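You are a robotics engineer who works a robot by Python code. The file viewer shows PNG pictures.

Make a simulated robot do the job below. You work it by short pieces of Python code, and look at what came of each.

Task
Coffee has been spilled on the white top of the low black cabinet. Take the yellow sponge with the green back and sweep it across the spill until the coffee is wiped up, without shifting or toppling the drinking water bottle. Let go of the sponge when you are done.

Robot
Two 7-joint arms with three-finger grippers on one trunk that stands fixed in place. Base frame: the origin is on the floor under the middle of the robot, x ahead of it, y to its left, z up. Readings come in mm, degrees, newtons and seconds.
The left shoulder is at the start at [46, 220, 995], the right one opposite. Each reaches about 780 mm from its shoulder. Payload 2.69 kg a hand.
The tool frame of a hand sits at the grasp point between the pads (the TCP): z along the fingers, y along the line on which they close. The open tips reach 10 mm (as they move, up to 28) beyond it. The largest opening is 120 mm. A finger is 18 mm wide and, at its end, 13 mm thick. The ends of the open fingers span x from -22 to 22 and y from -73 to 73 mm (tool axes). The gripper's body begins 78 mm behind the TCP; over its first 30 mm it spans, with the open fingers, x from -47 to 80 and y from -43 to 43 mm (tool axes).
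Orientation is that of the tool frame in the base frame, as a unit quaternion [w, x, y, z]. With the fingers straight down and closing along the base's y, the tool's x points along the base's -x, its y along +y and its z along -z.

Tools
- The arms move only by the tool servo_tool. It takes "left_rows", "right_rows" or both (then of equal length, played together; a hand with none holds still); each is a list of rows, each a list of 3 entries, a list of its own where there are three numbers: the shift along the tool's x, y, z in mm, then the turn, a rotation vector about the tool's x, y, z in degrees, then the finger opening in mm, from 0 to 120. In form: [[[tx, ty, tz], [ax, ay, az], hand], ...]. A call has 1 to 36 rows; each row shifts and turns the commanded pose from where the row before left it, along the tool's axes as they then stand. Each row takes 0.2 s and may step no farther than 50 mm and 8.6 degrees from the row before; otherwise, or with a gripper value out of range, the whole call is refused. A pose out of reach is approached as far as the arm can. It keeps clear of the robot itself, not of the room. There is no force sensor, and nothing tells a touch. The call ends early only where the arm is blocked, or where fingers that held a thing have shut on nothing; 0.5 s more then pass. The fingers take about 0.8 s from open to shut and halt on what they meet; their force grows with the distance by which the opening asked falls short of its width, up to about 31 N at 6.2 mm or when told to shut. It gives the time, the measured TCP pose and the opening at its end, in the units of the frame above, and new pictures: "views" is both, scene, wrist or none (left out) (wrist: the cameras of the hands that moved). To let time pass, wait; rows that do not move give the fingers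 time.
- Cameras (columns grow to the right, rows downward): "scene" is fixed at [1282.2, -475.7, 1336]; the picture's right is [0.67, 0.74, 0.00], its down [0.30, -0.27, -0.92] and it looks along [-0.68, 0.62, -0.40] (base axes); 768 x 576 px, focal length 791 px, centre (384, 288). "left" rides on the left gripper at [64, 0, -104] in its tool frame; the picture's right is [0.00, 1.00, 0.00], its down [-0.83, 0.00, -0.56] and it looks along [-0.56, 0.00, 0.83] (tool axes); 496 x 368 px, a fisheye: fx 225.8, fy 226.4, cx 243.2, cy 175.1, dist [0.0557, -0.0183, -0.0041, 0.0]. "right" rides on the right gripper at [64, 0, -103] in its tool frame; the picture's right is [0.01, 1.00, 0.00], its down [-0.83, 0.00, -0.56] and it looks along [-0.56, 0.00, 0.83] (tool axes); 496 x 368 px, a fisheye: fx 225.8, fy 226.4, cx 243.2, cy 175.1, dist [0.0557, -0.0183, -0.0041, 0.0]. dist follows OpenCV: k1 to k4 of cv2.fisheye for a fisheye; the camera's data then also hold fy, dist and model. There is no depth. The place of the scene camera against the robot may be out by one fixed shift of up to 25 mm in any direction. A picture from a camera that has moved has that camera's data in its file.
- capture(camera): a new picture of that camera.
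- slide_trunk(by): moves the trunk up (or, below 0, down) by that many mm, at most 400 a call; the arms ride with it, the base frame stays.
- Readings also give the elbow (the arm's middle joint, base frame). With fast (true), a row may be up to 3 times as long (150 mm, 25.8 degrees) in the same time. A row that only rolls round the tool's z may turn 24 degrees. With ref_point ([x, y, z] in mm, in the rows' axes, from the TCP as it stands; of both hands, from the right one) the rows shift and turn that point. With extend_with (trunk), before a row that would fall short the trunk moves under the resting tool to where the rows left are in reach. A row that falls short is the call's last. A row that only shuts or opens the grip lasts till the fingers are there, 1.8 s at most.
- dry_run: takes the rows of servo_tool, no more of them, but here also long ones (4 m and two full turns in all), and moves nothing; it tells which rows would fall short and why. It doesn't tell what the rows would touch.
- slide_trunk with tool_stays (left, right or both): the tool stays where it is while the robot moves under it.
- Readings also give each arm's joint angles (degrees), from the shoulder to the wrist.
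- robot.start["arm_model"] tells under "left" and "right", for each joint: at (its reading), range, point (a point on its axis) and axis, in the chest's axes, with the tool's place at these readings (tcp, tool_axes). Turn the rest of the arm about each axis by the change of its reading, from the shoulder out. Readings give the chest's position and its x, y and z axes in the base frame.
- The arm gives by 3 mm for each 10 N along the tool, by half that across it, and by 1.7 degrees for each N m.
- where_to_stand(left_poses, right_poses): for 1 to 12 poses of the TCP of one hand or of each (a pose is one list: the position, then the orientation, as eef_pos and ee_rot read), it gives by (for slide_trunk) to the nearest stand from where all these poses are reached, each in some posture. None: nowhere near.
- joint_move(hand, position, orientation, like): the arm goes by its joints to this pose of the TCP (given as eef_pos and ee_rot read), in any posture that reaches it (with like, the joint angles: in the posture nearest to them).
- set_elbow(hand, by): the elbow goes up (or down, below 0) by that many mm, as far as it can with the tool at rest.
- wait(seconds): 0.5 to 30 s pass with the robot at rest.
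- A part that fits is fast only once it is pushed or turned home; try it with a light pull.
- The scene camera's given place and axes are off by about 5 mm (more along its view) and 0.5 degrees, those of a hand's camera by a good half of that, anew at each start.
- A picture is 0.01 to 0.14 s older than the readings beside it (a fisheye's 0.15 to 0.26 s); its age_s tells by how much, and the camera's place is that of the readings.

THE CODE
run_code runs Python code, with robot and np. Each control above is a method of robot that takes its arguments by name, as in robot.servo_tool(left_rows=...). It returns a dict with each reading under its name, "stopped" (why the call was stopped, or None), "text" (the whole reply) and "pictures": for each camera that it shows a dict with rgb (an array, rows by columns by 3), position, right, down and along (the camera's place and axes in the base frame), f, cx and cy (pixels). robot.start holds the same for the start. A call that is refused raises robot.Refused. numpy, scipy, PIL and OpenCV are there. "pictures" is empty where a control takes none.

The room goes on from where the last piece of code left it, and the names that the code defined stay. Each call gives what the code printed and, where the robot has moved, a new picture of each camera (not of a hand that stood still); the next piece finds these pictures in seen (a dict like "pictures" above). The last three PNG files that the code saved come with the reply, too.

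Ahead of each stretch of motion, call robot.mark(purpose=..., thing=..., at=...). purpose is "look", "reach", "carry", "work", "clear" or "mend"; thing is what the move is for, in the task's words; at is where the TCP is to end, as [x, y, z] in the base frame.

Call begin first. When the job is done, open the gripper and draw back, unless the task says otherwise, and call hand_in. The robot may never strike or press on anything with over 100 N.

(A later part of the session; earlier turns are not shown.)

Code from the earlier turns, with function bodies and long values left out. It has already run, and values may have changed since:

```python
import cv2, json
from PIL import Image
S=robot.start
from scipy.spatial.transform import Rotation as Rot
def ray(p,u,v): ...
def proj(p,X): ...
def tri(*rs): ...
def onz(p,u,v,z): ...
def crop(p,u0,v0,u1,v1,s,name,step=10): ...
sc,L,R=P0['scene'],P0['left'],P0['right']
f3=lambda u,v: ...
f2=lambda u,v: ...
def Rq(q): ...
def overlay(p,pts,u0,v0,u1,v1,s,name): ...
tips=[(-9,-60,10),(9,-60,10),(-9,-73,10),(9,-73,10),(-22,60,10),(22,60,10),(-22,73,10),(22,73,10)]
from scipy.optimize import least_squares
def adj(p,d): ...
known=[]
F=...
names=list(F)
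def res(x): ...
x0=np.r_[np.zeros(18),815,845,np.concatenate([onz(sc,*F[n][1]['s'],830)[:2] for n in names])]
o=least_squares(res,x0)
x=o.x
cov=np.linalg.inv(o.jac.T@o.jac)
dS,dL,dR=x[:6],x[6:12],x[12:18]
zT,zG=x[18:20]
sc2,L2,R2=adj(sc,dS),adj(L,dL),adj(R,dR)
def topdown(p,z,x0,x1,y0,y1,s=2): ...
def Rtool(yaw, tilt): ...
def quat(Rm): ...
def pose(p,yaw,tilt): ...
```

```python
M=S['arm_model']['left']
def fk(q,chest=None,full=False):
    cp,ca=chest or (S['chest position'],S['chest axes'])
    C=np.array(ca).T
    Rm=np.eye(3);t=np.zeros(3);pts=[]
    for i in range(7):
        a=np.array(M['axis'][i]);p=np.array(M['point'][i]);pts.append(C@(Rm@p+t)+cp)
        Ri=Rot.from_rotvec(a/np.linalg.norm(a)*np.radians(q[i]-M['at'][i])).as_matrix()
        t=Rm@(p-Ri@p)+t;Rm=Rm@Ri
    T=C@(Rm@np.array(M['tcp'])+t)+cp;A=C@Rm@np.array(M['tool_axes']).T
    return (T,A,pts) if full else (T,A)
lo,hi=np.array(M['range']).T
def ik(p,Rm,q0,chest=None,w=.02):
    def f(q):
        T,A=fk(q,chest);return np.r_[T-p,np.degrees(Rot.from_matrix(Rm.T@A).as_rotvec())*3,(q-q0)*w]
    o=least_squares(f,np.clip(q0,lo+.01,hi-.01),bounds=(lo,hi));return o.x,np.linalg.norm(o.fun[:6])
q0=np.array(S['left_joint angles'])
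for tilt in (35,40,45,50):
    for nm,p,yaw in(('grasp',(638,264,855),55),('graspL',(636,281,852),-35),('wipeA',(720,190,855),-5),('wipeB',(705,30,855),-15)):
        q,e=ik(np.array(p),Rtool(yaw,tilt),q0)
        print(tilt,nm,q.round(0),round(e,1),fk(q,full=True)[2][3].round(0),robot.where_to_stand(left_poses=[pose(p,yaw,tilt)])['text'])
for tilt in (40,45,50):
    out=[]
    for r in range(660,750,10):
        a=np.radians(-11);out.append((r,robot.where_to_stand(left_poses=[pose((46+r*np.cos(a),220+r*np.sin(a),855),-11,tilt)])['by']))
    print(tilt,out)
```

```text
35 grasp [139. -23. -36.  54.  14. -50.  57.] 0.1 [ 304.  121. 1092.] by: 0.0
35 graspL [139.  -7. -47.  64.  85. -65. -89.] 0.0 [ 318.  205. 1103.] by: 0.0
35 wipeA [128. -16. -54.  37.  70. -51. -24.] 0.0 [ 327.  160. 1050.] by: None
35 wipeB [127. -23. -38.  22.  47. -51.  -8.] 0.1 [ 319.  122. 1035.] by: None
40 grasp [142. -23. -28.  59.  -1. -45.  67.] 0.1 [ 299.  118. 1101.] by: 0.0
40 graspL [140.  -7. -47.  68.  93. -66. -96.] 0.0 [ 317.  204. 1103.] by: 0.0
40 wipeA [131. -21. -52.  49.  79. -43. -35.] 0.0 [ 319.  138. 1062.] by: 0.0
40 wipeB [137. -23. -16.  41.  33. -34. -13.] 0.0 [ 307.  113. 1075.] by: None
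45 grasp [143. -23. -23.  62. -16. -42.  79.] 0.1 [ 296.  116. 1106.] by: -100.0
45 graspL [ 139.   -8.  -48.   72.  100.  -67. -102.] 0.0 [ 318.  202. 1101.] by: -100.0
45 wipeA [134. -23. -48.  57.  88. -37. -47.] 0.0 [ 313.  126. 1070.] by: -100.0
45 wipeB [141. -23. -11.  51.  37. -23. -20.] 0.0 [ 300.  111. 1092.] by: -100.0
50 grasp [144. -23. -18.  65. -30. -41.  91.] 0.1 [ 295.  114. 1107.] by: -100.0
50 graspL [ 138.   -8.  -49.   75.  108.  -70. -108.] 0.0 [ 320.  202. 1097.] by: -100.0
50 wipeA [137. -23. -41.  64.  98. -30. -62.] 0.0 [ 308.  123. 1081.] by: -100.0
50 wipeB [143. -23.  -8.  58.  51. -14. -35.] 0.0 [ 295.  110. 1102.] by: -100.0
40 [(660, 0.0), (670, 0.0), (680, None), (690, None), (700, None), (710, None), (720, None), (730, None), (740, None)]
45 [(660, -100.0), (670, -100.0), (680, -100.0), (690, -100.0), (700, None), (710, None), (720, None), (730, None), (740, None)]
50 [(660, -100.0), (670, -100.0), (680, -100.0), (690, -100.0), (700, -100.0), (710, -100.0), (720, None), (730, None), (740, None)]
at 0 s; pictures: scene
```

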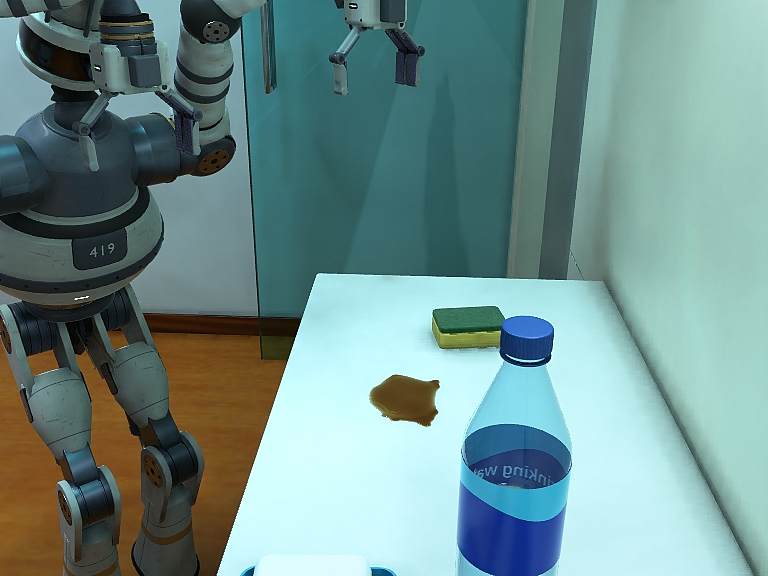

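```python
def rows_from(p0,R0,poses):
    rows=[];p,Rm=np.array(p0,float),R0
    for p1,R1,g in poses:
        p1=np.array(p1,float)
        rows.append([[float(a) for a in Rm.T@(p1-p)],[float(a) for a in np.degrees(Rot.from_matrix(Rm.T@R1).as_rotvec())],float(g)]);p,Rm=p1,R1
    return rows
p0=np.array(S['left_eef_pos']);R0=Rq(S['left_ee_rot'])
def pol(r,a,z=855): return np.array([46+r*np.cos(np.radians(a)),220+r*np.sin(np.radians(a)),z])
for tilt in (38,40,43,45):
    W=[((600,230,930),Rtool(55,tilt),100),((638,264,855),Rtool(55,tilt),100),((638,264,885),Rtool(55,tilt),100),(pol(680,-1),Rtool(-10,tilt),100),(pol(680,-10),Rtool(-10,tilt),100),(pol(680,-18),Rtool(-10,tilt),100)]+[(pol(r,-11),Rtool(-10,tilt),100) for r in (685,690,695,700,705,710,715,720)]
    r=robot.dry_run(left_rows=rows_from(p0,R0,W));print(tilt,r['text'])
```

```text
38 left hand would fall short: row 1, 2, 11, 12, 13, 14 (row 1: joint 1, 2 at its end (1 is at the shoulder); short by 239.0 mm and 51.0 degrees; no clear posture reaches the last pose from here; it does with the tool turned by [-5.0, -30.0, 0.0] degrees about the base axes; with extend_with the robot looks for a place from which the rows are in reach)
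40 left hand would fall short: row 1, 2, 3, 12, 13, 14 (row 1: joint 1, 2 at its end (1 is at the shoulder); short by 244.0 mm and 53.0 degrees; no clear posture reaches the last pose from here; it does with the tool turned by [-5.0, -30.0, 0.0] degrees about the base axes; with extend_with the robot looks for a place from which the rows are in reach)
43 left hand would fall short: row 1, 2, 3, 4, 13, 14 (row 1: joint 1, 2 at its end (1 is at the shoulder); short by 249.0 mm and 56.0 degrees; the last pose is in reach with the trunk moved by -50.0 mm; with extend_with the robot looks for a place from which the rows are in reach)
45 left hand would fall short: row 1, 2, 3, 4 (row 1: joint 1, 2 at its end (1 is at the shoulder); short by 250.0 mm and 57.0 degrees; another posture of the arm reaches the last pose; with extend_with the robot looks for a place from which the rows are in reach)
at 0 s; pictures: scene
```

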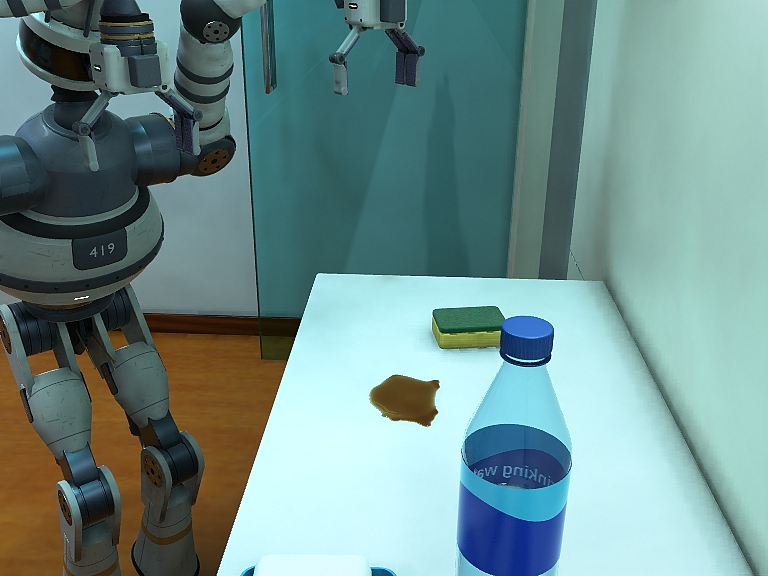

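```python
def ik_sw(p,Rm,sw,q0):
    # sw: 0 elbow up, 90 elbow out left, 180 down
    def f(q):
        T,A,pts=fk(q,full=True);s,e,w=pts[1],pts[3],pts[5];n=(w-s)/np.linalg.norm(w-s)
        up=np.array([0,0,1.])-n*n[2];up/=np.linalg.norm(up);lf=np.cross(up,n)
        a=np.degrees(np.arctan2((e-s)@lf,(e-s)@up))
        return np.r_[T-p,np.degrees(Rot.from_matrix(Rm.T@A).as_rotvec())*3,((a-sw+180)%360-180)*.5]
    o=least_squares(f,q0);return o.x,np.linalg.norm(o.fun)
tilt=40
for nm,p,yaw,qq in(('grasp',(638,264,855),55,[142,-23,-28,59,-1,-45,67]),('wipeA',pol(680,-1),-10,[131,-21,-52,49,79,-43,-35]),('wipeB',pol(680,-18),-10,[137,-23,-16,41,33,-34,-13]),('wipeC',pol(630,-18),-10,[137,-23,-16,41,33,-34,-13])):
    q=np.array(qq,float)
    for sw in range(-40,161,20):
        q,e=ik_sw(np.array(p),Rtool(yaw,tilt),sw,q);print(nm,sw,q.round(0),round(e,1),fk(q,full=True)[2][3].round(0),'OK' if (q>lo).all() and (q<hi).all() else '--')
```

```text
grasp -40 [141. -25. -33.  59.   5. -45.  64.] 0.0 [ 299.  111. 1096.] --
grasp -20 [145. -16. -14.  59. -22. -47.  78.] 0.0 [ 302.  145. 1115.] OK
grasp 0 [145.  -7.   4.  59. -46. -52.  89.] 0.0 [ 307.  183. 1122.] OK
grasp 20 [143.   2.  22.  59. -67. -61.  96.] 0.0 [ 313.  221. 1115.] OK
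grasp 40 [139.  10.  40.  59. -86. -71.  98.] 0.0 [ 319.  254. 1096.] OK
grasp 60 [ 131.   16.   59.   59. -103.  -81.   97.] 0.0 [ 324.  279. 1066.] OK
grasp 80 [ 122.   20.   80.   59. -120.  -90.   94.] 0.0 [ 328.  292. 1029.] OK
grasp 100 [ 112.   20.  101.   59. -137.  -98.   87.] 0.0 [330. 291. 990.] OK
grasp 120 [ 103.   16.  122.   59. -156. -104.   79.] 0.0 [330. 278. 954.] OK
grasp 140 [  95.   10.  141.   59. -176. -106.   69.] 0.0 [328. 253. 924.] --
grasp 160 [  91.    2.  159.   59. -196. -105.   58.] 0.0 [325. 219. 905.] --
wipeA -40 [133. -12. -39.  44.  67. -42. -40.] 0.0 [ 326.  177. 1069.] OK
wipeA -20 [137.  -6. -19.  44.  43. -35. -33.] 0.0 [ 325.  200. 1083.] OK
wipeA 0 [138.   1.  -1.  44.  14. -32. -21.] 0.0 [ 324.  226. 1087.] OK
wipeA 20 [137.   8.  18.  44. -17. -32.  -6.] 0.0 [ 323.  253. 1083.] OK
wipeA 40 [133.  15.  38.  44. -45. -36.   6.] 0.0 [ 324.  276. 1069.] OK
wipeA 60 [128.  19.  58.  44. -69. -42.  12.] 0.0 [ 324.  294. 1049.] OK
wipeA 80 [121.  22.  79.  44. -89. -50.  14.] 0.0 [ 325.  303. 1023.] OK
wipeA 100 [ 113.   22.  101.   44. -107.  -58.   13.] 0.0 [327. 303. 996.] OK
wipeA 120 [ 106.   19.  122.   44. -123.  -65.    9.] 0.0 [328. 294. 971.] OK
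wipeA 140 [ 101.   15.  142.   44. -140.  -70.    4.] 0.0 [330. 277. 950.] OK
wipeA 160 [  97.    8.  162.   44. -156.  -74.   -3.] 0.0 [331. 253. 937.] --
wipeB -40 [137. -32. -30.  44.  47. -36.  -8.] 0.0 [ 290.   77. 1070.] --
wipeB -20 [139. -25. -10.  44.  19. -32.   4.] 0.0 [ 298.   99. 1084.] --
wipeB 0 [140. -18.   9.  44. -13. -31.  19.] 0.0 [ 307.  125. 1088.] OK
wipeB 20 [137. -11.  27.  44. -42. -35.  31.] 0.0 [ 316.  150. 1084.] OK
wipeB 40 [133.  -6.  45.  44. -66. -41.  39.] 0.0 [ 325.  172. 1070.] OK
wipeB 60 [127.  -1.  63.  44. -86. -49.  41.] 0.0 [ 332.  188. 1049.] OK
wipeB 80 [ 120.    1.   82.   44. -104.  -56.   40.] 0.0 [ 337.  196. 1023.] OK
wipeB 100 [ 113.    1.  100.   44. -121.  -63.   37.] 0.0 [338. 196. 996.] OK
wipeB 120 [ 106.   -2.  119.   44. -137.  -70.   32.] 0.0 [336. 186. 970.] OK
wipeB 140 [ 101.   -6.  137.   44. -154.  -74.   25.] 0.0 [331. 170. 950.] OK
wipeB 160 [  97.  -12.  155.   44. -170.  -76.   17.] 0.0 [324. 147. 936.] --
wipeC -40 [151. -38. -22.  70.  65. -28. -29.] 0.0 [ 251.   50. 1115.] --
wipeC -20 [154. -27.  -4.  70.  30. -19.  -9.] 0.0 [ 264.   89. 1139.] --
wipeC 0 [153. -16.  13.  70. -21. -18.  28.] 0.0 [ 280.  133. 1148.] OK
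wipeC 20 [149.  -6.  29.  70. -60. -26.  52.] 0.0 [ 297.  177. 1139.] OK
wipeC 40 [142.   3.  45.  70. -82. -38.  60.] 0.0 [ 313.  216. 1115.] OK
wipeC 60 [133.  10.  63.  70. -98. -49.  60.] 0.0 [ 326.  244. 1079.] OK
wipeC 80 [ 122.   13.   82.   70. -112.  -61.   56.] 0.0 [ 334.  258. 1034.] OK
wipeC 100 [ 111.   13.  101.   70. -126.  -71.   50.] 0.0 [336. 257. 986.] OK
wipeC 120 [ 101.    9.  120.   70. -140.  -80.   41.] 0.0 [333. 241. 941.] OK
wipeC 140 [  92.    2.  137.   70. -155.  -87.   31.] 0.0 [325. 211. 904.] OK
wipeC 160 [  86.   -7.  153.   70. -170.  -90.   20.] 0.0 [312. 172. 881.] --
at 0 s; pictures: none, as the robot has not moved
```

```python
TILT=41;yawG=55.
Rg=Rtool(yawG,TILT);u=np.array([np.cos(np.radians(yawG)),np.sin(np.radians(yawG)),0])
G=np.array([645,274.5,859.])-12*u
PRE=G-90*Rg[:,2];print(G,PRE)
qp,e=ik_sw(PRE,Rg,45,np.array([139,10,40,59,-86,-71,98.]));print(qp.round(1),e)
for s in np.linspace(0,1,11):
    T,A,pts=fk(q0+(qp-q0)*s,full=True);print(T.round(0),A[:,2].round(2),pts[3].round(0),pts[5].round(0))
```

```text
[638.11708276 264.67017547 859.        ] [604.25008277 216.30308694 926.92386222]
[146.6   9.8  48.7  66.3 -86.8 -82.4 101.6] 9.417120709691481e-10
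[ 389.  330. 1128.] [ 0. -0. -1.] [ 215.  162. 1226.] [ 389.  330. 1349.]
[ 390.  339. 1081.] [-0.21  0.04 -0.98] [ 230.  173. 1217.] [ 435.  331. 1296.]
[ 390.  347. 1040.] [-0.37  0.12 -0.92] [ 243.  183. 1208.] [ 473.  321. 1243.]
[ 395.  352. 1006.] [-0.48  0.22 -0.85] [ 255.  192. 1198.] [ 502.  303. 1193.]
[407. 354. 977.] [-0.52  0.35 -0.78] [ 265.  200. 1188.] [ 522.  276. 1149.]
[427. 351. 951.] [-0.48  0.48 -0.73] [ 274.  208. 1178.] [ 534.  245. 1113.]
[455. 340. 929.] [-0.38  0.59 -0.71] [ 282.  216. 1168.] [ 540.  211. 1087.]
[490. 320. 913.] [-0.23  0.65 -0.72] [ 288.  223. 1159.] [ 540.  176. 1072.]
[528. 291. 904.] [-0.04  0.67 -0.75] [ 294.  231. 1151.] [ 536.  144. 1069.]
[567. 255. 908.] [ 0.17  0.62 -0.76] [ 298.  240. 1143.] [ 530.  118. 1076.]
[604. 216. 927.] [ 0.38  0.54 -0.75] [ 301.  249. 1136.] [ 521.   98. 1093.]
at 0 s; pictures: none, as the robot has not moved
```

```python
robot.mark(purpose='reach',thing='yellow sponge with the green back',at=[float(a) for a in G])
r=robot.joint_move(hand='left',position=[float(a) for a in PRE],orientation=quat(Rg),like=[float(a) for a in qp])
print(r['text']);last=r
```

```text
t: 3.3
left_eef_pos: [603.9, 217.1, 926.8]
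left_ee_rot: [0.311, -0.434, 0.83, 0.161]
left_finger_gap: 119.9
left_joint angles: [148.1, 8.0, 44.5, 65.8, -82.8, -79.9, 101.4]
left_elbow: [298.3, 240.9, 1140.9]
right_eef_pos: [343.0, -30.2, 1072.2]
right_ee_rot: [0.002, 0.0, 1.0, 0.001]
right_finger_gap: 119.7
right_joint angles: [169.5, 13.4, 74.6, 82.1, -37.0, -98.2, 65.0]
right_elbow: [213.4, -263.1, 1232.8]
trunk travel left (down, up): [-364.0, 74.0]
chest position: [28.0, 0.6, 1003.3]
chest axes: [[0.9151, 0.0, -0.4033], [0.0, 1.0, 0.0], [0.4033, 0.0, 0.9151]]
at 3 s; pictures: scene, left
```

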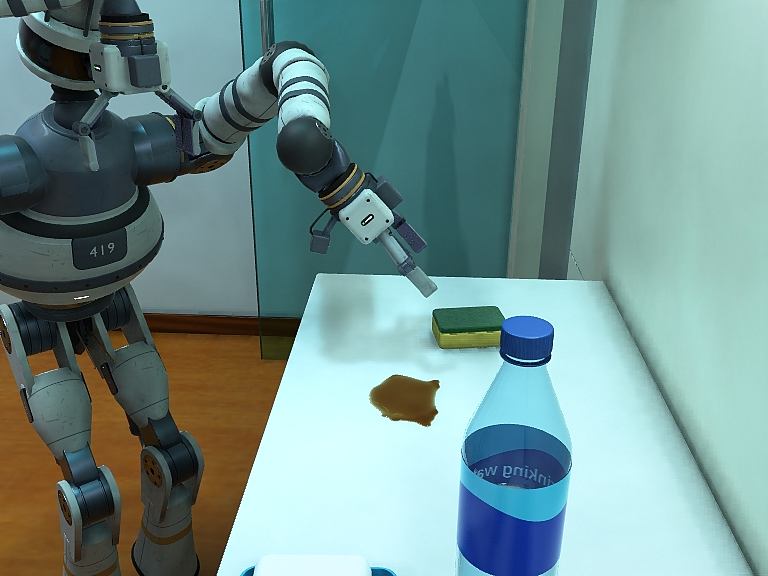

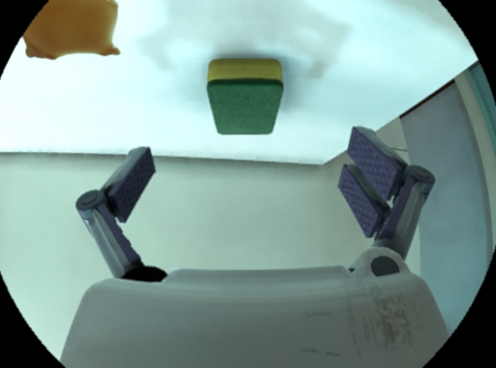

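```python
L1=seen['left'];sc1=seen['scene'];r1=last
print({a:b for a,b in L1.items() if a!='rgb'})
crop(L1,190,45,300,145,10,'a.png');crop(L1,10,0,140,70,9,'b.png');crop(sc1,295,160,455,310,7,'c.png')
```

```text
{'position': array([537.8, 119.2, 963.8]), 'right': array([-0.8196,  0.5729,  0.004 ]), 'down': array([0.153 , 0.2122, 0.9651]), 'along': array([ 0.5521,  0.7917, -0.2616]), 'f': 225.8, 'cx': 243.2, 'cy': 175.1, 'fy': 226.4, 'dist': array([ 0.0557, -0.0183, -0.0041,  0.    ]), 'model': 'fisheye', 'age_s': 0.181}
at 3 s; pictures: a.png, b.png, c.png
```

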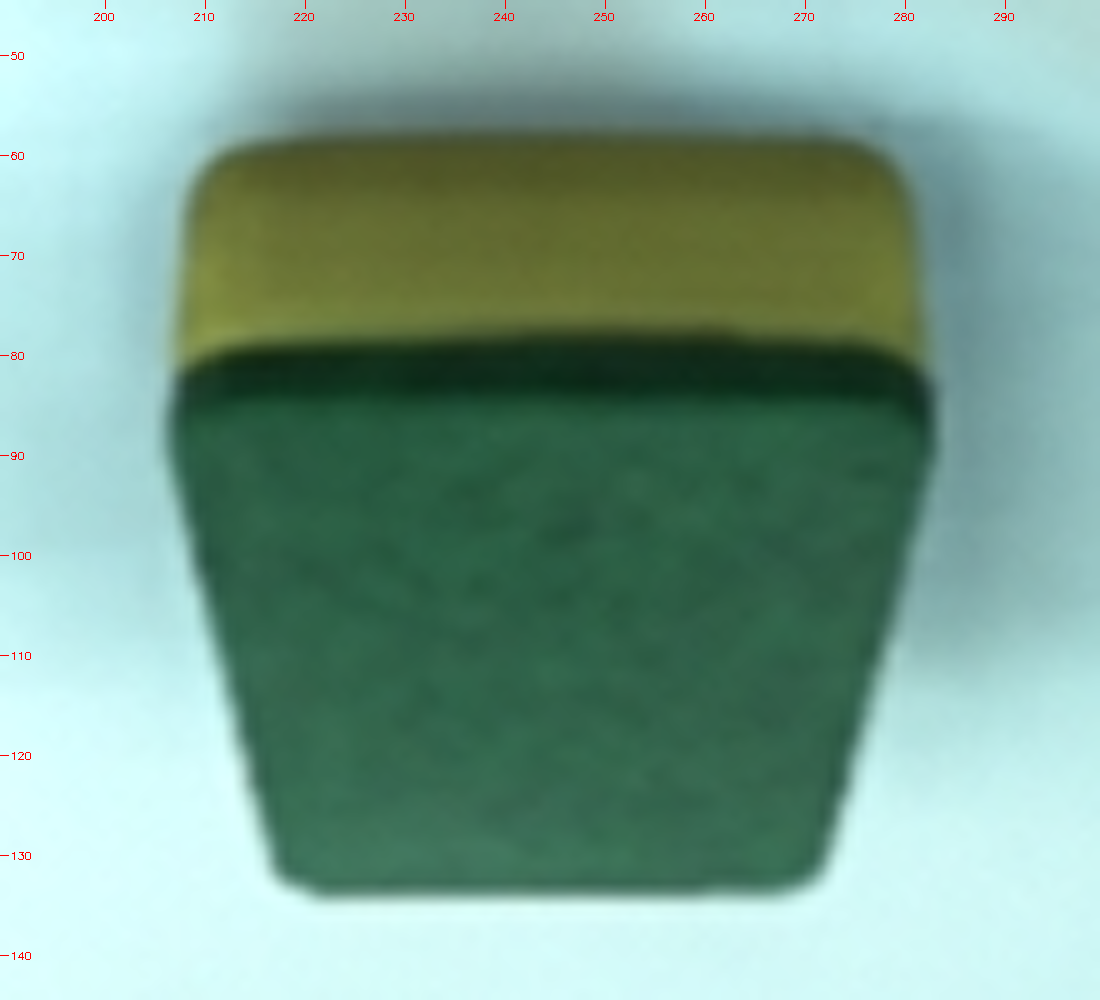

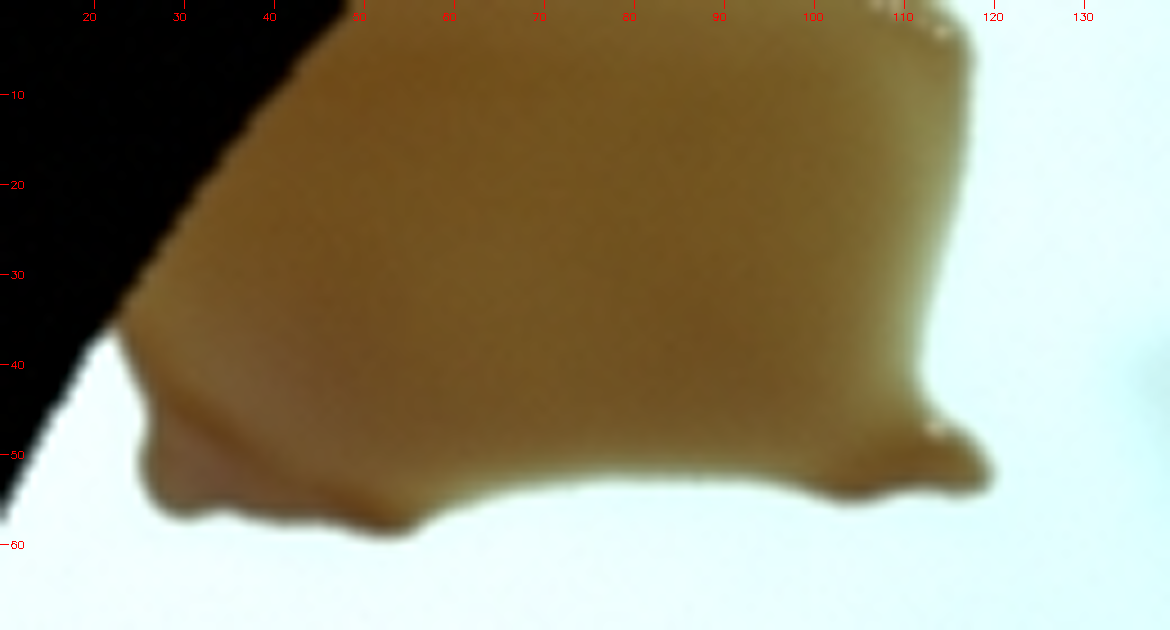

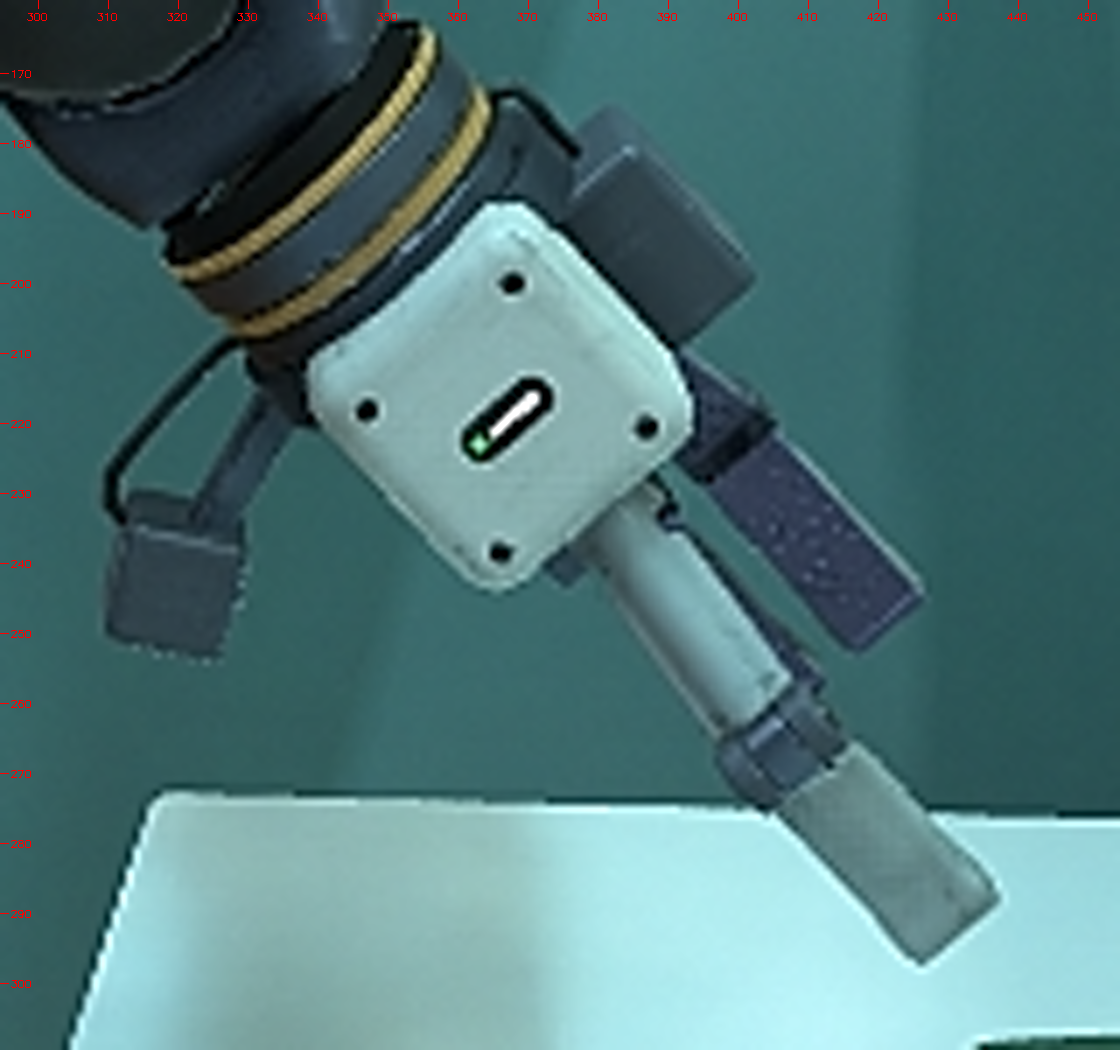

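```python
def adjc(p,d):
    C=np.array([p['right'],p['down'],p['along']]).T
    return adj(p,np.r_[C@d[:3],C@d[3:6]])
T1=np.array(r1['left_eef_pos']);R1=Rq(r1['left_ee_rot'])
known2=known+[(T1+R1@np.array(t),uv) for t,uv in(((-22,60,10),(426.7,245)),((-4,60,10),(417,253)),((-9,-69,10),(437.5,288)),((9,-69,10),(426.3,297.5)))]
kl=[(p0+R0@np.array(t),f3(*uv)) for t,uv in(((9,-60,10),(447,441)),((-9,-60,10),(466,513)),((22,60,10),(1060,380)),((4,60,10),(1040,459)),((-4,60,10),(1032,495)),((-22,60,10),(1015,558)))]
pr=np.array(S['right_eef_pos']);Rr=Rq(S['right_ee_rot'])
kr=[(pr+Rr@np.array(t),f3(*uv)) for t,uv in(((9,-60,10),(417,428)),((-9,-60,10),(437,503)),((22,60,10),(1060,368)),((4,60,10),(1040,449)),((-4,60,10),(1031,487)),((-22,60,10),(1011,555)))]
F2={k:(v[0],dict(v[1])) for k,v in F.items() if k[0] in 'ABt'}
F2['t1'][1]['m']=(119.5,53);F2['t2'][1]['m']=(117,3);F2['t3'][1]['m']=(27.5,56);F2['t4'][1]['m']=(53.5,59.3);F2['B'][1]['m']=(322,165)
n2=list(F2)
# sponge edges: (cam, pixel, level 1 top/0 bottom, axis 0 long/1 short, sign)
E=[('m',(245,58),0,0,-1),('m',(225,58.4),0,0,-1),('m',(268,58.2),0,0,-1),('m',(225,84),1,0,-1),('m',(265,84),1,0,-1),('m',(226,134),1,0,1),('m',(263,134),1,0,1),
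('m',(207.3,94),1,1,-1),('m',(215.5,126),1,1,-1),('m',(282.2,94),1,1,1),('m',(273.8,126),1,1,1),
('l',(203,202.7),1,1,-1),('l',(223,212.7),1,1,-1),('l',(238,208),1,0,1),('l',(203,188.5),1,0,-1),('l',(218,176.6),0,1,1),('l',(238,186.8),0,1,1),
('s',(445,308),1,1,1),('s',(485,305.9),1,1,1),('s',(501.5,312),1,0,1),('s',(450,348.2),0,1,-1),('s',(490,346),0,1,-1),('s',(435,340),0,0,-1),('s',(455,327.5),1,1,-1),('s',(490,325.5),1,1,-1)]
def res2(x):
    c=dict(s=adj(sc,x[:6]),l=adjc(L,x[6:12]),r=adjc(R,x[12:18]),m=adjc(L1,x[6:12]+x[25:31]))
    r=list(x[:3]/15)+list(x[3:6]/.4)+list(x[6:9]/2.5)+list(x[9:12]/.25)+list(x[12:15]/2.5)+list(x[15:18]/.25)+list(x[25:28]/.5)+list(x[28:31]/.1)
    for X,uv in known2: r+=list((proj(c['s'],X)-uv)/1.2)
    for X,uv in kl: r+=list((proj(c['l'],X)-uv)/2.5)
    for X,uv in kr: r+=list((proj(c['r'],X)-uv)/2.5)
    for i,n in enumerate(n2):
        X=[x[31+2*i],x[32+2*i],x[18]]
        for k,uv in F2[n][1].items(): r+=list((proj(c[k],X)-uv)/(1. if k in 'sm' else .7))
    a=np.radians(x[22]);ax=np.array([[np.cos(a),np.sin(a)],[-np.sin(a),np.cos(a)]])
    for k,uv,lv,j,sg in E:
        X=onz(c[k],*uv,x[18+lv]);r.append(((X[:2]-x[20:22])@ax[j]-sg*x[23+j]/2)/(1. if k=='m' else 1.5))
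    return np.array(r)
x0=np.r_[dS,np.zeros(12),819,849,645,274.5,55,93,63,np.zeros(6),x[20:32]]
o2=least_squares(res2,x0);y=o2.x;sd=np.sqrt(np.diag(np.linalg.inv(o2.jac.T@o2.jac)))
print(y[:18].round(2));print(y[18:25].round(1),sd[18:25].round(1),o2.cost);print(y[31:].round(1).reshape(-1,2));print(o2.fun.round(1))
```

```text
[ 14.14   6.68 -10.2   -0.06  -0.46   0.22  -3.78  -0.39  -3.88  -0.2
   0.07  -0.34  -1.26   3.7    2.66  -0.02   0.24   0.11]
[819.3 849.7 648.3 275.1  55.6  93.8  63.2] [0.8 0.8 0.8 1.  0.6 0.9 0.8] 25.27253702996075
[[327.  258.4]
 [656.5 587.2]
 [702.4 158.1]
 [656.4 128.1]
 [766.5  77.3]
 [754.1 106.4]]
[ 0.9  0.4 -0.7 -0.1 -1.1  0.6 -1.5 -0.2 -1.6 -0.8  0.3 -1.3 -0.5  1.5
  1.1 -0.1  1.   0.4  0.2  0.  -0.7  0.3  0.2 -0.  -1.2  0.1 -0.8  0.1
 -0.3 -0.  -0.6  0.3 -0.3 -0.1  0.6 -0.8  0.7 -0.2  0.6  0.1  0.  -0.4
  0.2 -0.7  0.5 -0.7  0.2 -0.3 -0.7 -0.2 -0.6  0.  -0.6 -0.4 -0.8  0.2
  0.3 -0.1  0.2  0.5 -0.6 -0.2 -0.5  0.4 -0.5  0.  -0.5  0.5  0.7 -0.2
 -1.  -0.1  0.8 -0.  -0.1 -0.8 -0.4  0.4  0.1  0.  -0.7 -0.3  1.5 -0.2
  0.2  0.2 -0.7  0.1 -0.2 -0.7  1.8  0.3 -0.2 -0.8 -0.7 -0.3  0.1 -0.7
 -0.9  0.8  0.3  0.3 -0.  -0.1  0.3  0.  -0.7 -0.2  0.4 -0.1 -0.1  0.
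  0.8  0.9  0.6 -0.9 -0.8 -0.2 -0.1 -0.9 -0.9  0.1 -0.1  0.3  0.1  0.1
 -0.  -0.4  0.7 -0.1 -0.1  0.5  0.3 -0.  -1.   1.   1.1]
at 3 s; pictures: none, as the robot has not moved
```

```python
zT=y[18];scC=adj(sc,y[:6]);dLc=y[6:12];dSc=y[:6]
yawG=55.5;Rg2=Rtool(yawG,TILT);u=np.array([np.cos(np.radians(yawG)),np.sin(np.radians(yawG)),0])
G=np.array([648.2,275.1,858.7])-12*u
cmdp,cmdR=T1.copy(),R1.copy()
def slerp(Ra,Rb,s): return Ra@Rot.from_rotvec(Rot.from_matrix(Ra.T@Rb).as_rotvec()*s).as_matrix()
ss=[.12,.34,.58,.79,.93,1]
W=[(cmdp+(G-cmdp)*s,slerp(cmdR,Rg2,s),g) for s,g in zip(ss,[110,100,92,86,86,86])]+[(G,Rg2,86),(G,Rg2,0)]
rows=rows_from(cmdp,cmdR,W);rows[-1][0]=[0,0,0];rows[-1][1]=[0,0,0]
d=robot.dry_run(left_rows=rows);print(d['text'])
if 'fall short' not in d['text'] or 'no row' in d['text'].lower():
    robot.mark(purpose='reach',thing='yellow sponge with the green back',at=[float(a) for a in G])
    last=robot.servo_tool(left_rows=rows);print(last['text'],G);cmdp,cmdR=G.copy(),Rg2.copy()
```

```text
every row is in reach
t: 8.5
left_eef_pos: [639.4, 263.4, 861.3]
left_ee_rot: [0.312, -0.434, 0.829, 0.166]
left_finger_gap: 16.9
left_joint angles: [138.1, 9.9, 40.8, 57.6, -87.2, -72.0, 98.3]
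left_elbow: [320.8, 251.4, 1095.8]
right_eef_pos: [341.6, -30.0, 1071.1]
right_ee_rot: [0.003, 0.0, 1.0, 0.001]
right_finger_gap: 119.7
right_joint angles: [169.6, 13.4, 74.6, 82.0, -37.0, -98.3, 64.9]
right_elbow: [213.4, -263.1, 1232.8]
left joints allow a turn about the tool's z of: [270.0, -70.0]
trunk travel left (down, up): [-364.0, 74.0]
chest position: [27.5, 0.4, 1002.8]
chest axes: [[0.9149, 0.0001, -0.4038], [0.0, 1.0, 0.0002], [0.4038, -0.0002, 0.9149]] [641.40312516 265.21048574 858.7       ]
at 8 s; pictures: scene, left
```

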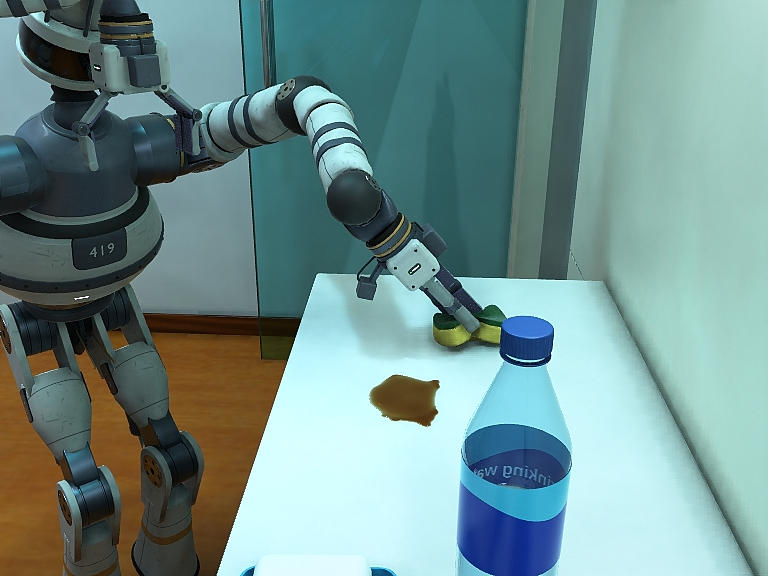

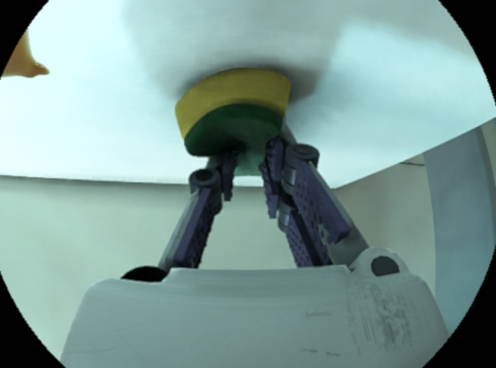

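```python
crop(seen['scene'],400,270,530,365,9,'a.png');crop(seen['left'],150,50,340,230,6,'b.png')
```

```text
at 8 s; pictures: a.png, b.png
```

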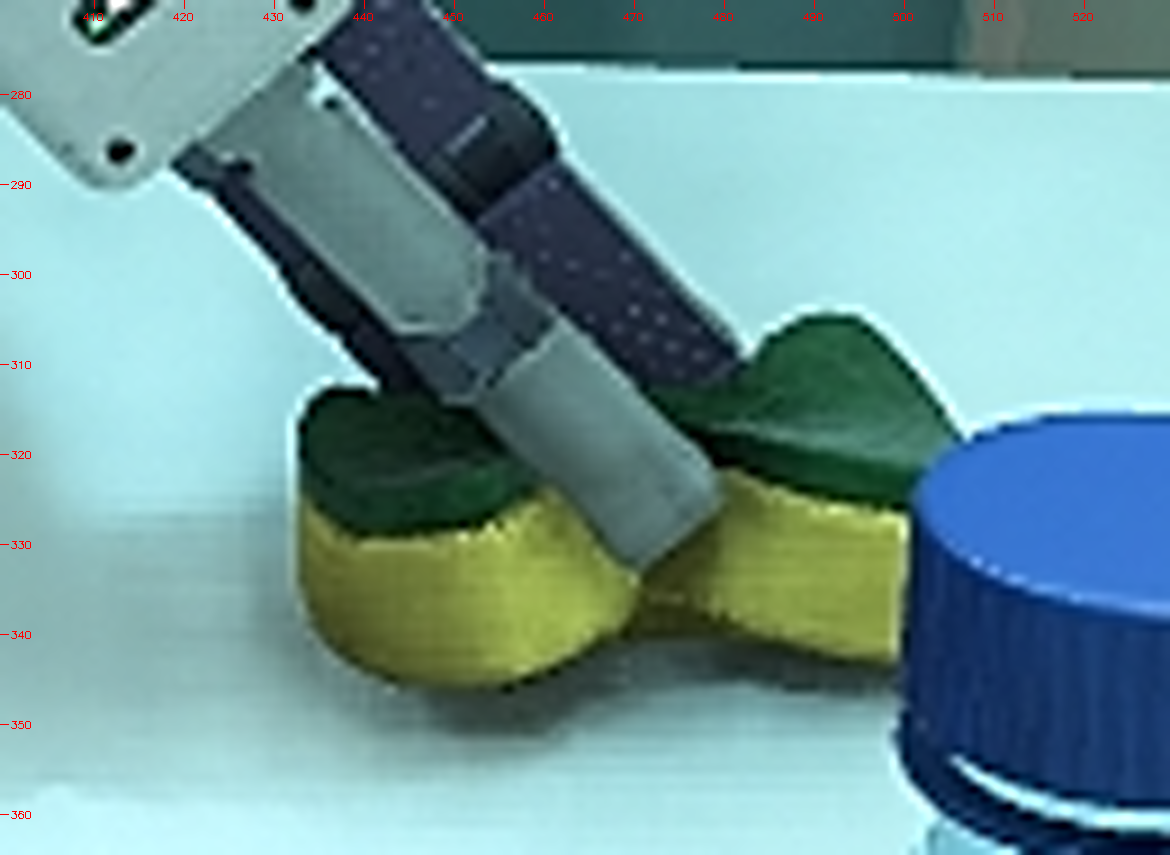

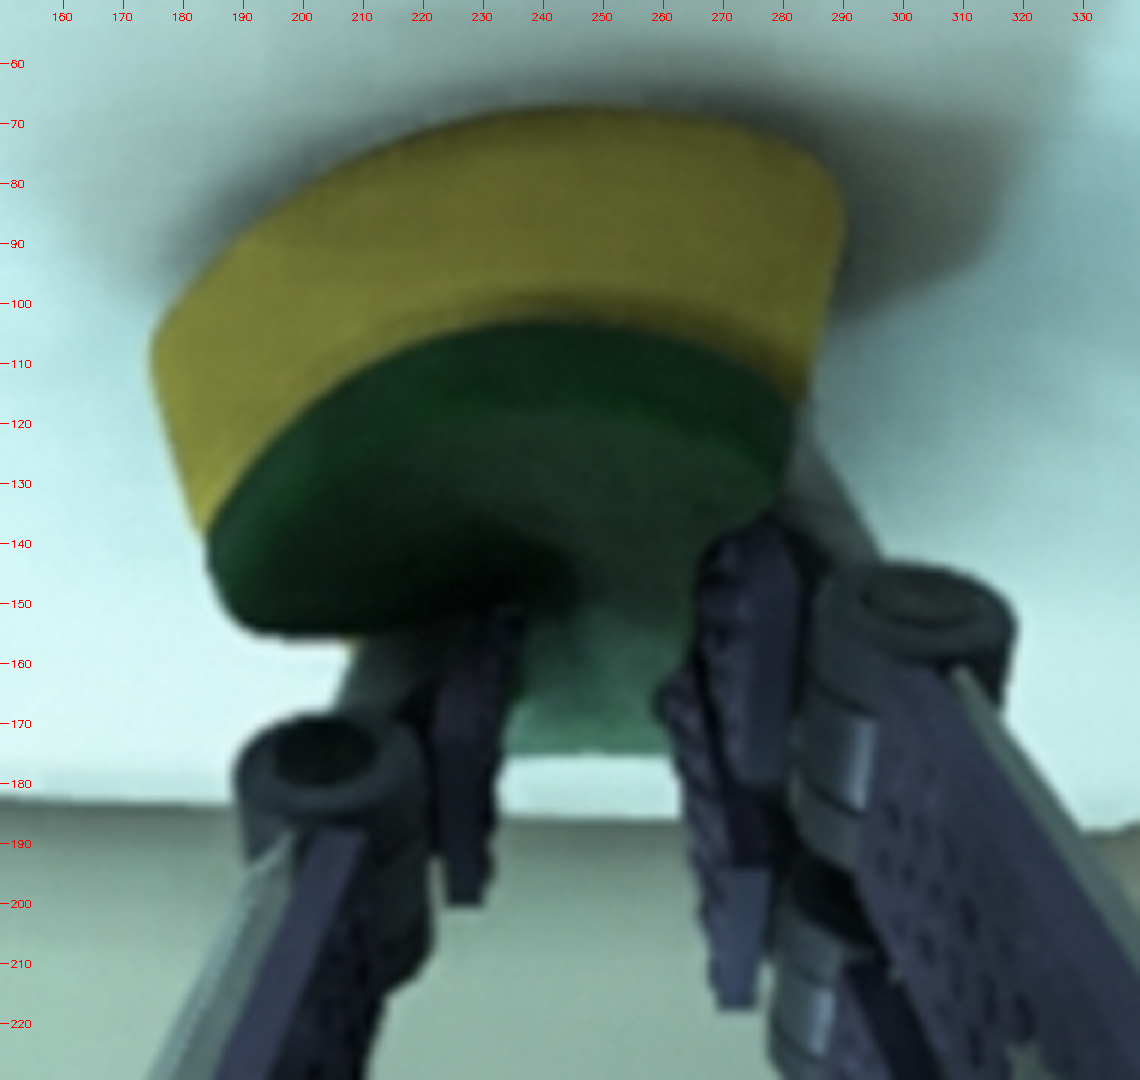

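```python
robot.mark(purpose='reach',thing='yellow sponge with the green back',at=[float(a) for a in G])
last=robot.servo_tool(left_rows=[[[0,0,0],[0,0,0],47]],views='both');print(last['text'])
crop(last['pictures']['scene'],400,270,530,365,9,'a.png');crop(last['pictures']['left'],150,50,340,230,6,'b.png')
```

```text
t: 9.2
left_eef_pos: [639.5, 265.0, 859.8]
left_ee_rot: [0.309, -0.434, 0.83, 0.165]
left_finger_gap: 48.2
left_joint angles: [137.9, 9.8, 40.9, 57.3, -87.0, -72.0, 98.1]
left_elbow: [321.6, 248.0, 1093.9]
right_eef_pos: [342.0, -29.9, 1071.1]
right_ee_rot: [0.002, 0.0, 1.0, 0.001]
right_finger_gap: 119.7
right_joint angles: [169.6, 13.4, 74.6, 81.9, -37.0, -98.4, 64.9]
right_elbow: [213.4, -263.1, 1232.8]
left joints allow a turn about the tool's z of: [270.0, -70.0]
trunk travel left (down, up): [-364.0, 74.0]
chest position: [28.2, -0.1, 1002.8]
chest axes: [[0.9146, 0.0, -0.4045], [0.0, 1.0, 0.0001], [0.4045, -0.0001, 0.9146]]
at 9 s; pictures: scene, left, a.png, b.png
```

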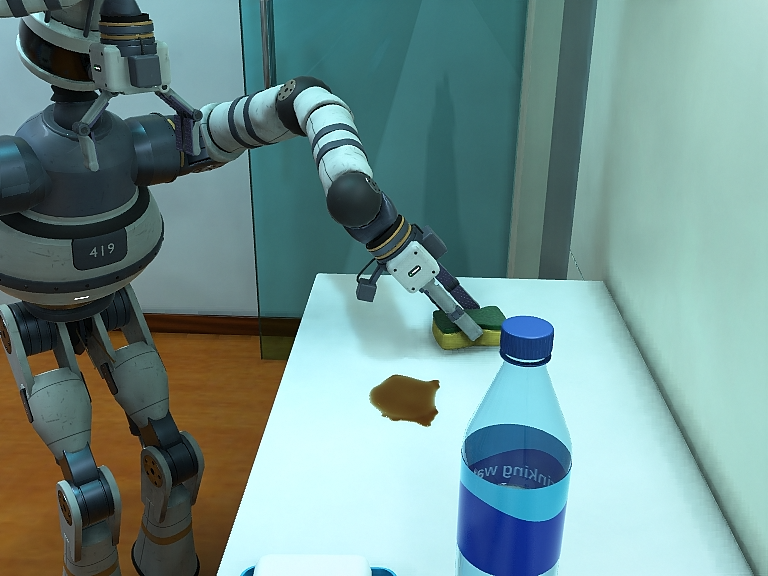

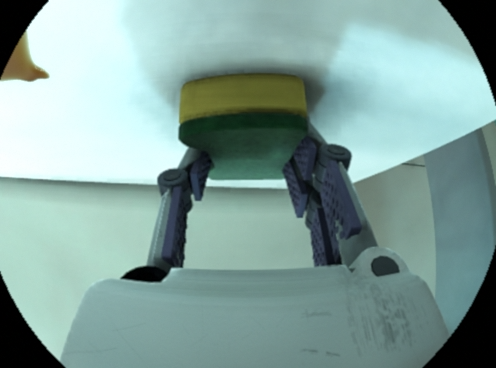

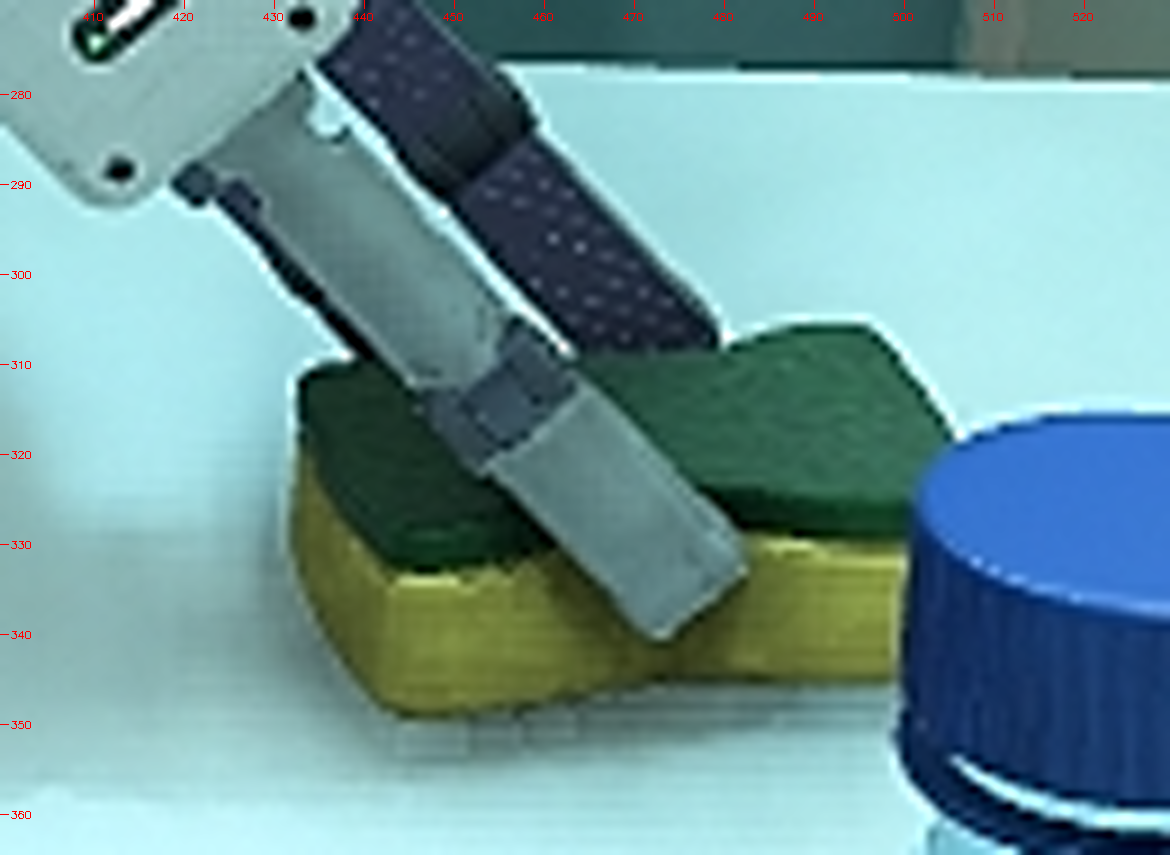

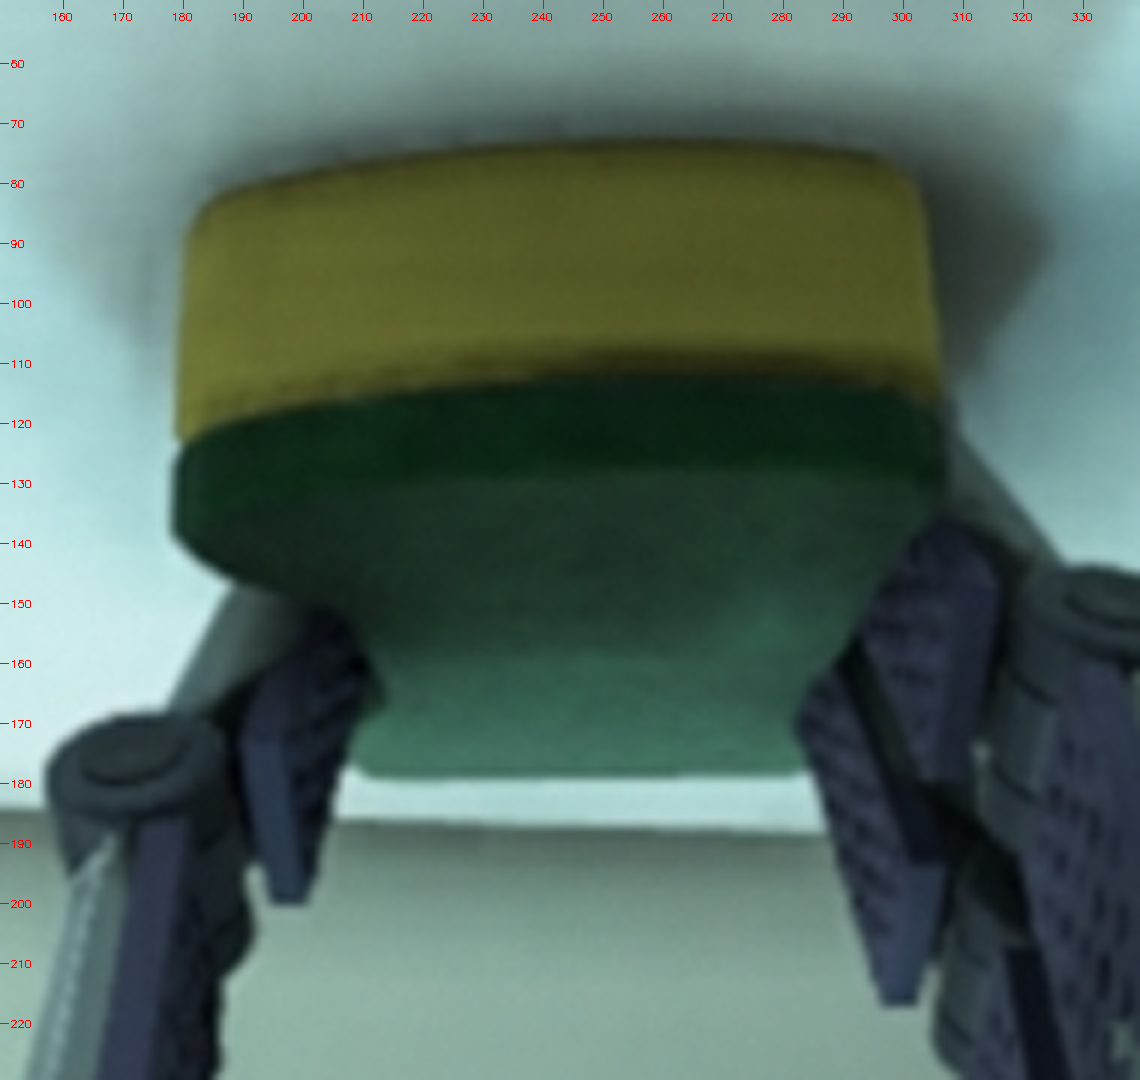

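```python
def coffee(p,box=(300,330,500,520)):
    im=p['rgb'].astype(int);m=((im[...,0]-im[...,2])>-25)&(im[...,2]<170)
    mm=np.zeros_like(m);mm[box[1]:box[3],box[0]:box[2]]=m[box[1]:box[3],box[0]:box[2]]
    c=adj(p,dSc);vs,us=np.nonzero(mm);return np.array([onz(c,a,b,zT) for a,b in zip(us,vs)])
C0=coffee(sc,(355,365,450,435))
def axes(yaw): a=np.radians(yaw);return np.array([np.cos(a),np.sin(a),0]),np.array([-np.sin(a),np.cos(a),0])
Cc=C0.mean(0);print(Cc)
for yw in (-20,-10,0,10,20,30,40):
    e1,e2=axes(yw);print(yw,[(round(((C0-Cc)@e).min()),round(((C0-Cc)@e).max())) for e in(e1,e2)])
YW=-5.;e1,e2=axes(YW);Rw=Rtool(YW,TILT);ZW=856.6
def tcp_at(a,b,z=ZW,yaw=None):
    p=Cc+a*e1+b*e2-13*(e1 if yaw is None else axes(yaw)[0]);p[2]=z;return p
A0=tcp_at(22,97);A1=tcp_at(22,-75);print(A0,A1,np.hypot(*(A1[:2]-[46,220])))
sm=lambda s:s*s*(3-2*s)
N=13;Wc=[]
for i in range(1,N+1):
    s=i/N;h=sm(np.clip((s-.04)/.90,0,1))
    p=cmdp+(A0-cmdp)*h;p[2]+=28*np.sin(np.pi*s)**.9 if i<N else 0
    Wc.append((p,Rtool(yawG+(YW-yawG)*h,TILT),47))
Ws=[(A0+(A1-A0)*s,Rw,47) for s in np.linspace(0,1,17)[1:]]
rows=rows_from(cmdp,cmdR,Wc+Ws);print(max(np.linalg.norm(r[1]) for r in rows));print(robot.dry_run(left_rows=rows)['text'])
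```

```text
[708.96936076  97.83388706 819.29686764]
-20 [(-58, 63), (-43, 55)]
-10 [(-56, 62), (-43, 59)]
0 [(-53, 59), (-46, 60)]
10 [(-48, 55), (-48, 60)]
20 [(-47, 49), (-49, 59)]
30 [(-46, 43), (-49, 55)]
40 [(-45, 39), (-55, 57)]
[726.38922008 193.68037109 856.6       ] [711.39843233  22.33488302 856.6       ] 694.1372862917299
7.733692721025615
every row is in reach
at 9 s; pictures: scene
```

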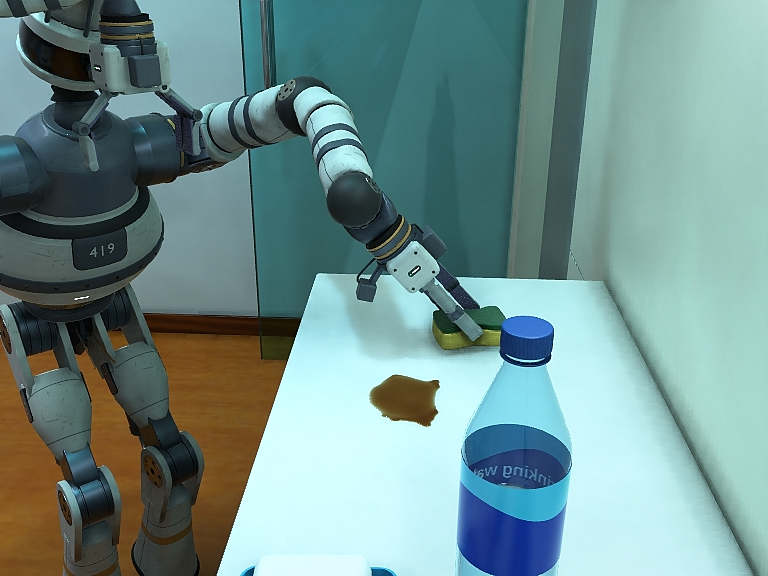

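```python
def go(W,views='none'):
    global cmdp,cmdR,last
    rows=rows_from(cmdp,cmdR,W)
    last=robot.servo_tool(left_rows=rows,**({} if views=='none' else {'views':views}))
    cmdp,cmdR=np.array(W[-1][0],float),W[-1][1]
    print('stopped',last['stopped'],'t',last['t'],'cmd',cmdp.round(1),'meas',last['left_eef_pos'],'rot err',np.degrees(Rot.from_matrix(cmdR.T@Rq(last['left_ee_rot'])).as_rotvec()).round(2),'gap',last['left_finger_gap'],last['left_joint angles'])
robot.mark(purpose='carry',thing='yellow sponge with the green back',at=[float(a) for a in A0])
go(Wc,'both')
crop(last['pictures']['scene'],350,280,530,440,6,'a.png')
```

```text
stopped None t 12.3 cmd [726.4 193.7 856.6] meas [725.0, 192.3, 859.4] rot err [ 0.01 -0.15  0.14] gap 48.2 [128.6, 17.7, 58.1, 47.0, -78.3, -42.5, 26.6]
at 12 s; pictures: scene, left, a.png
```

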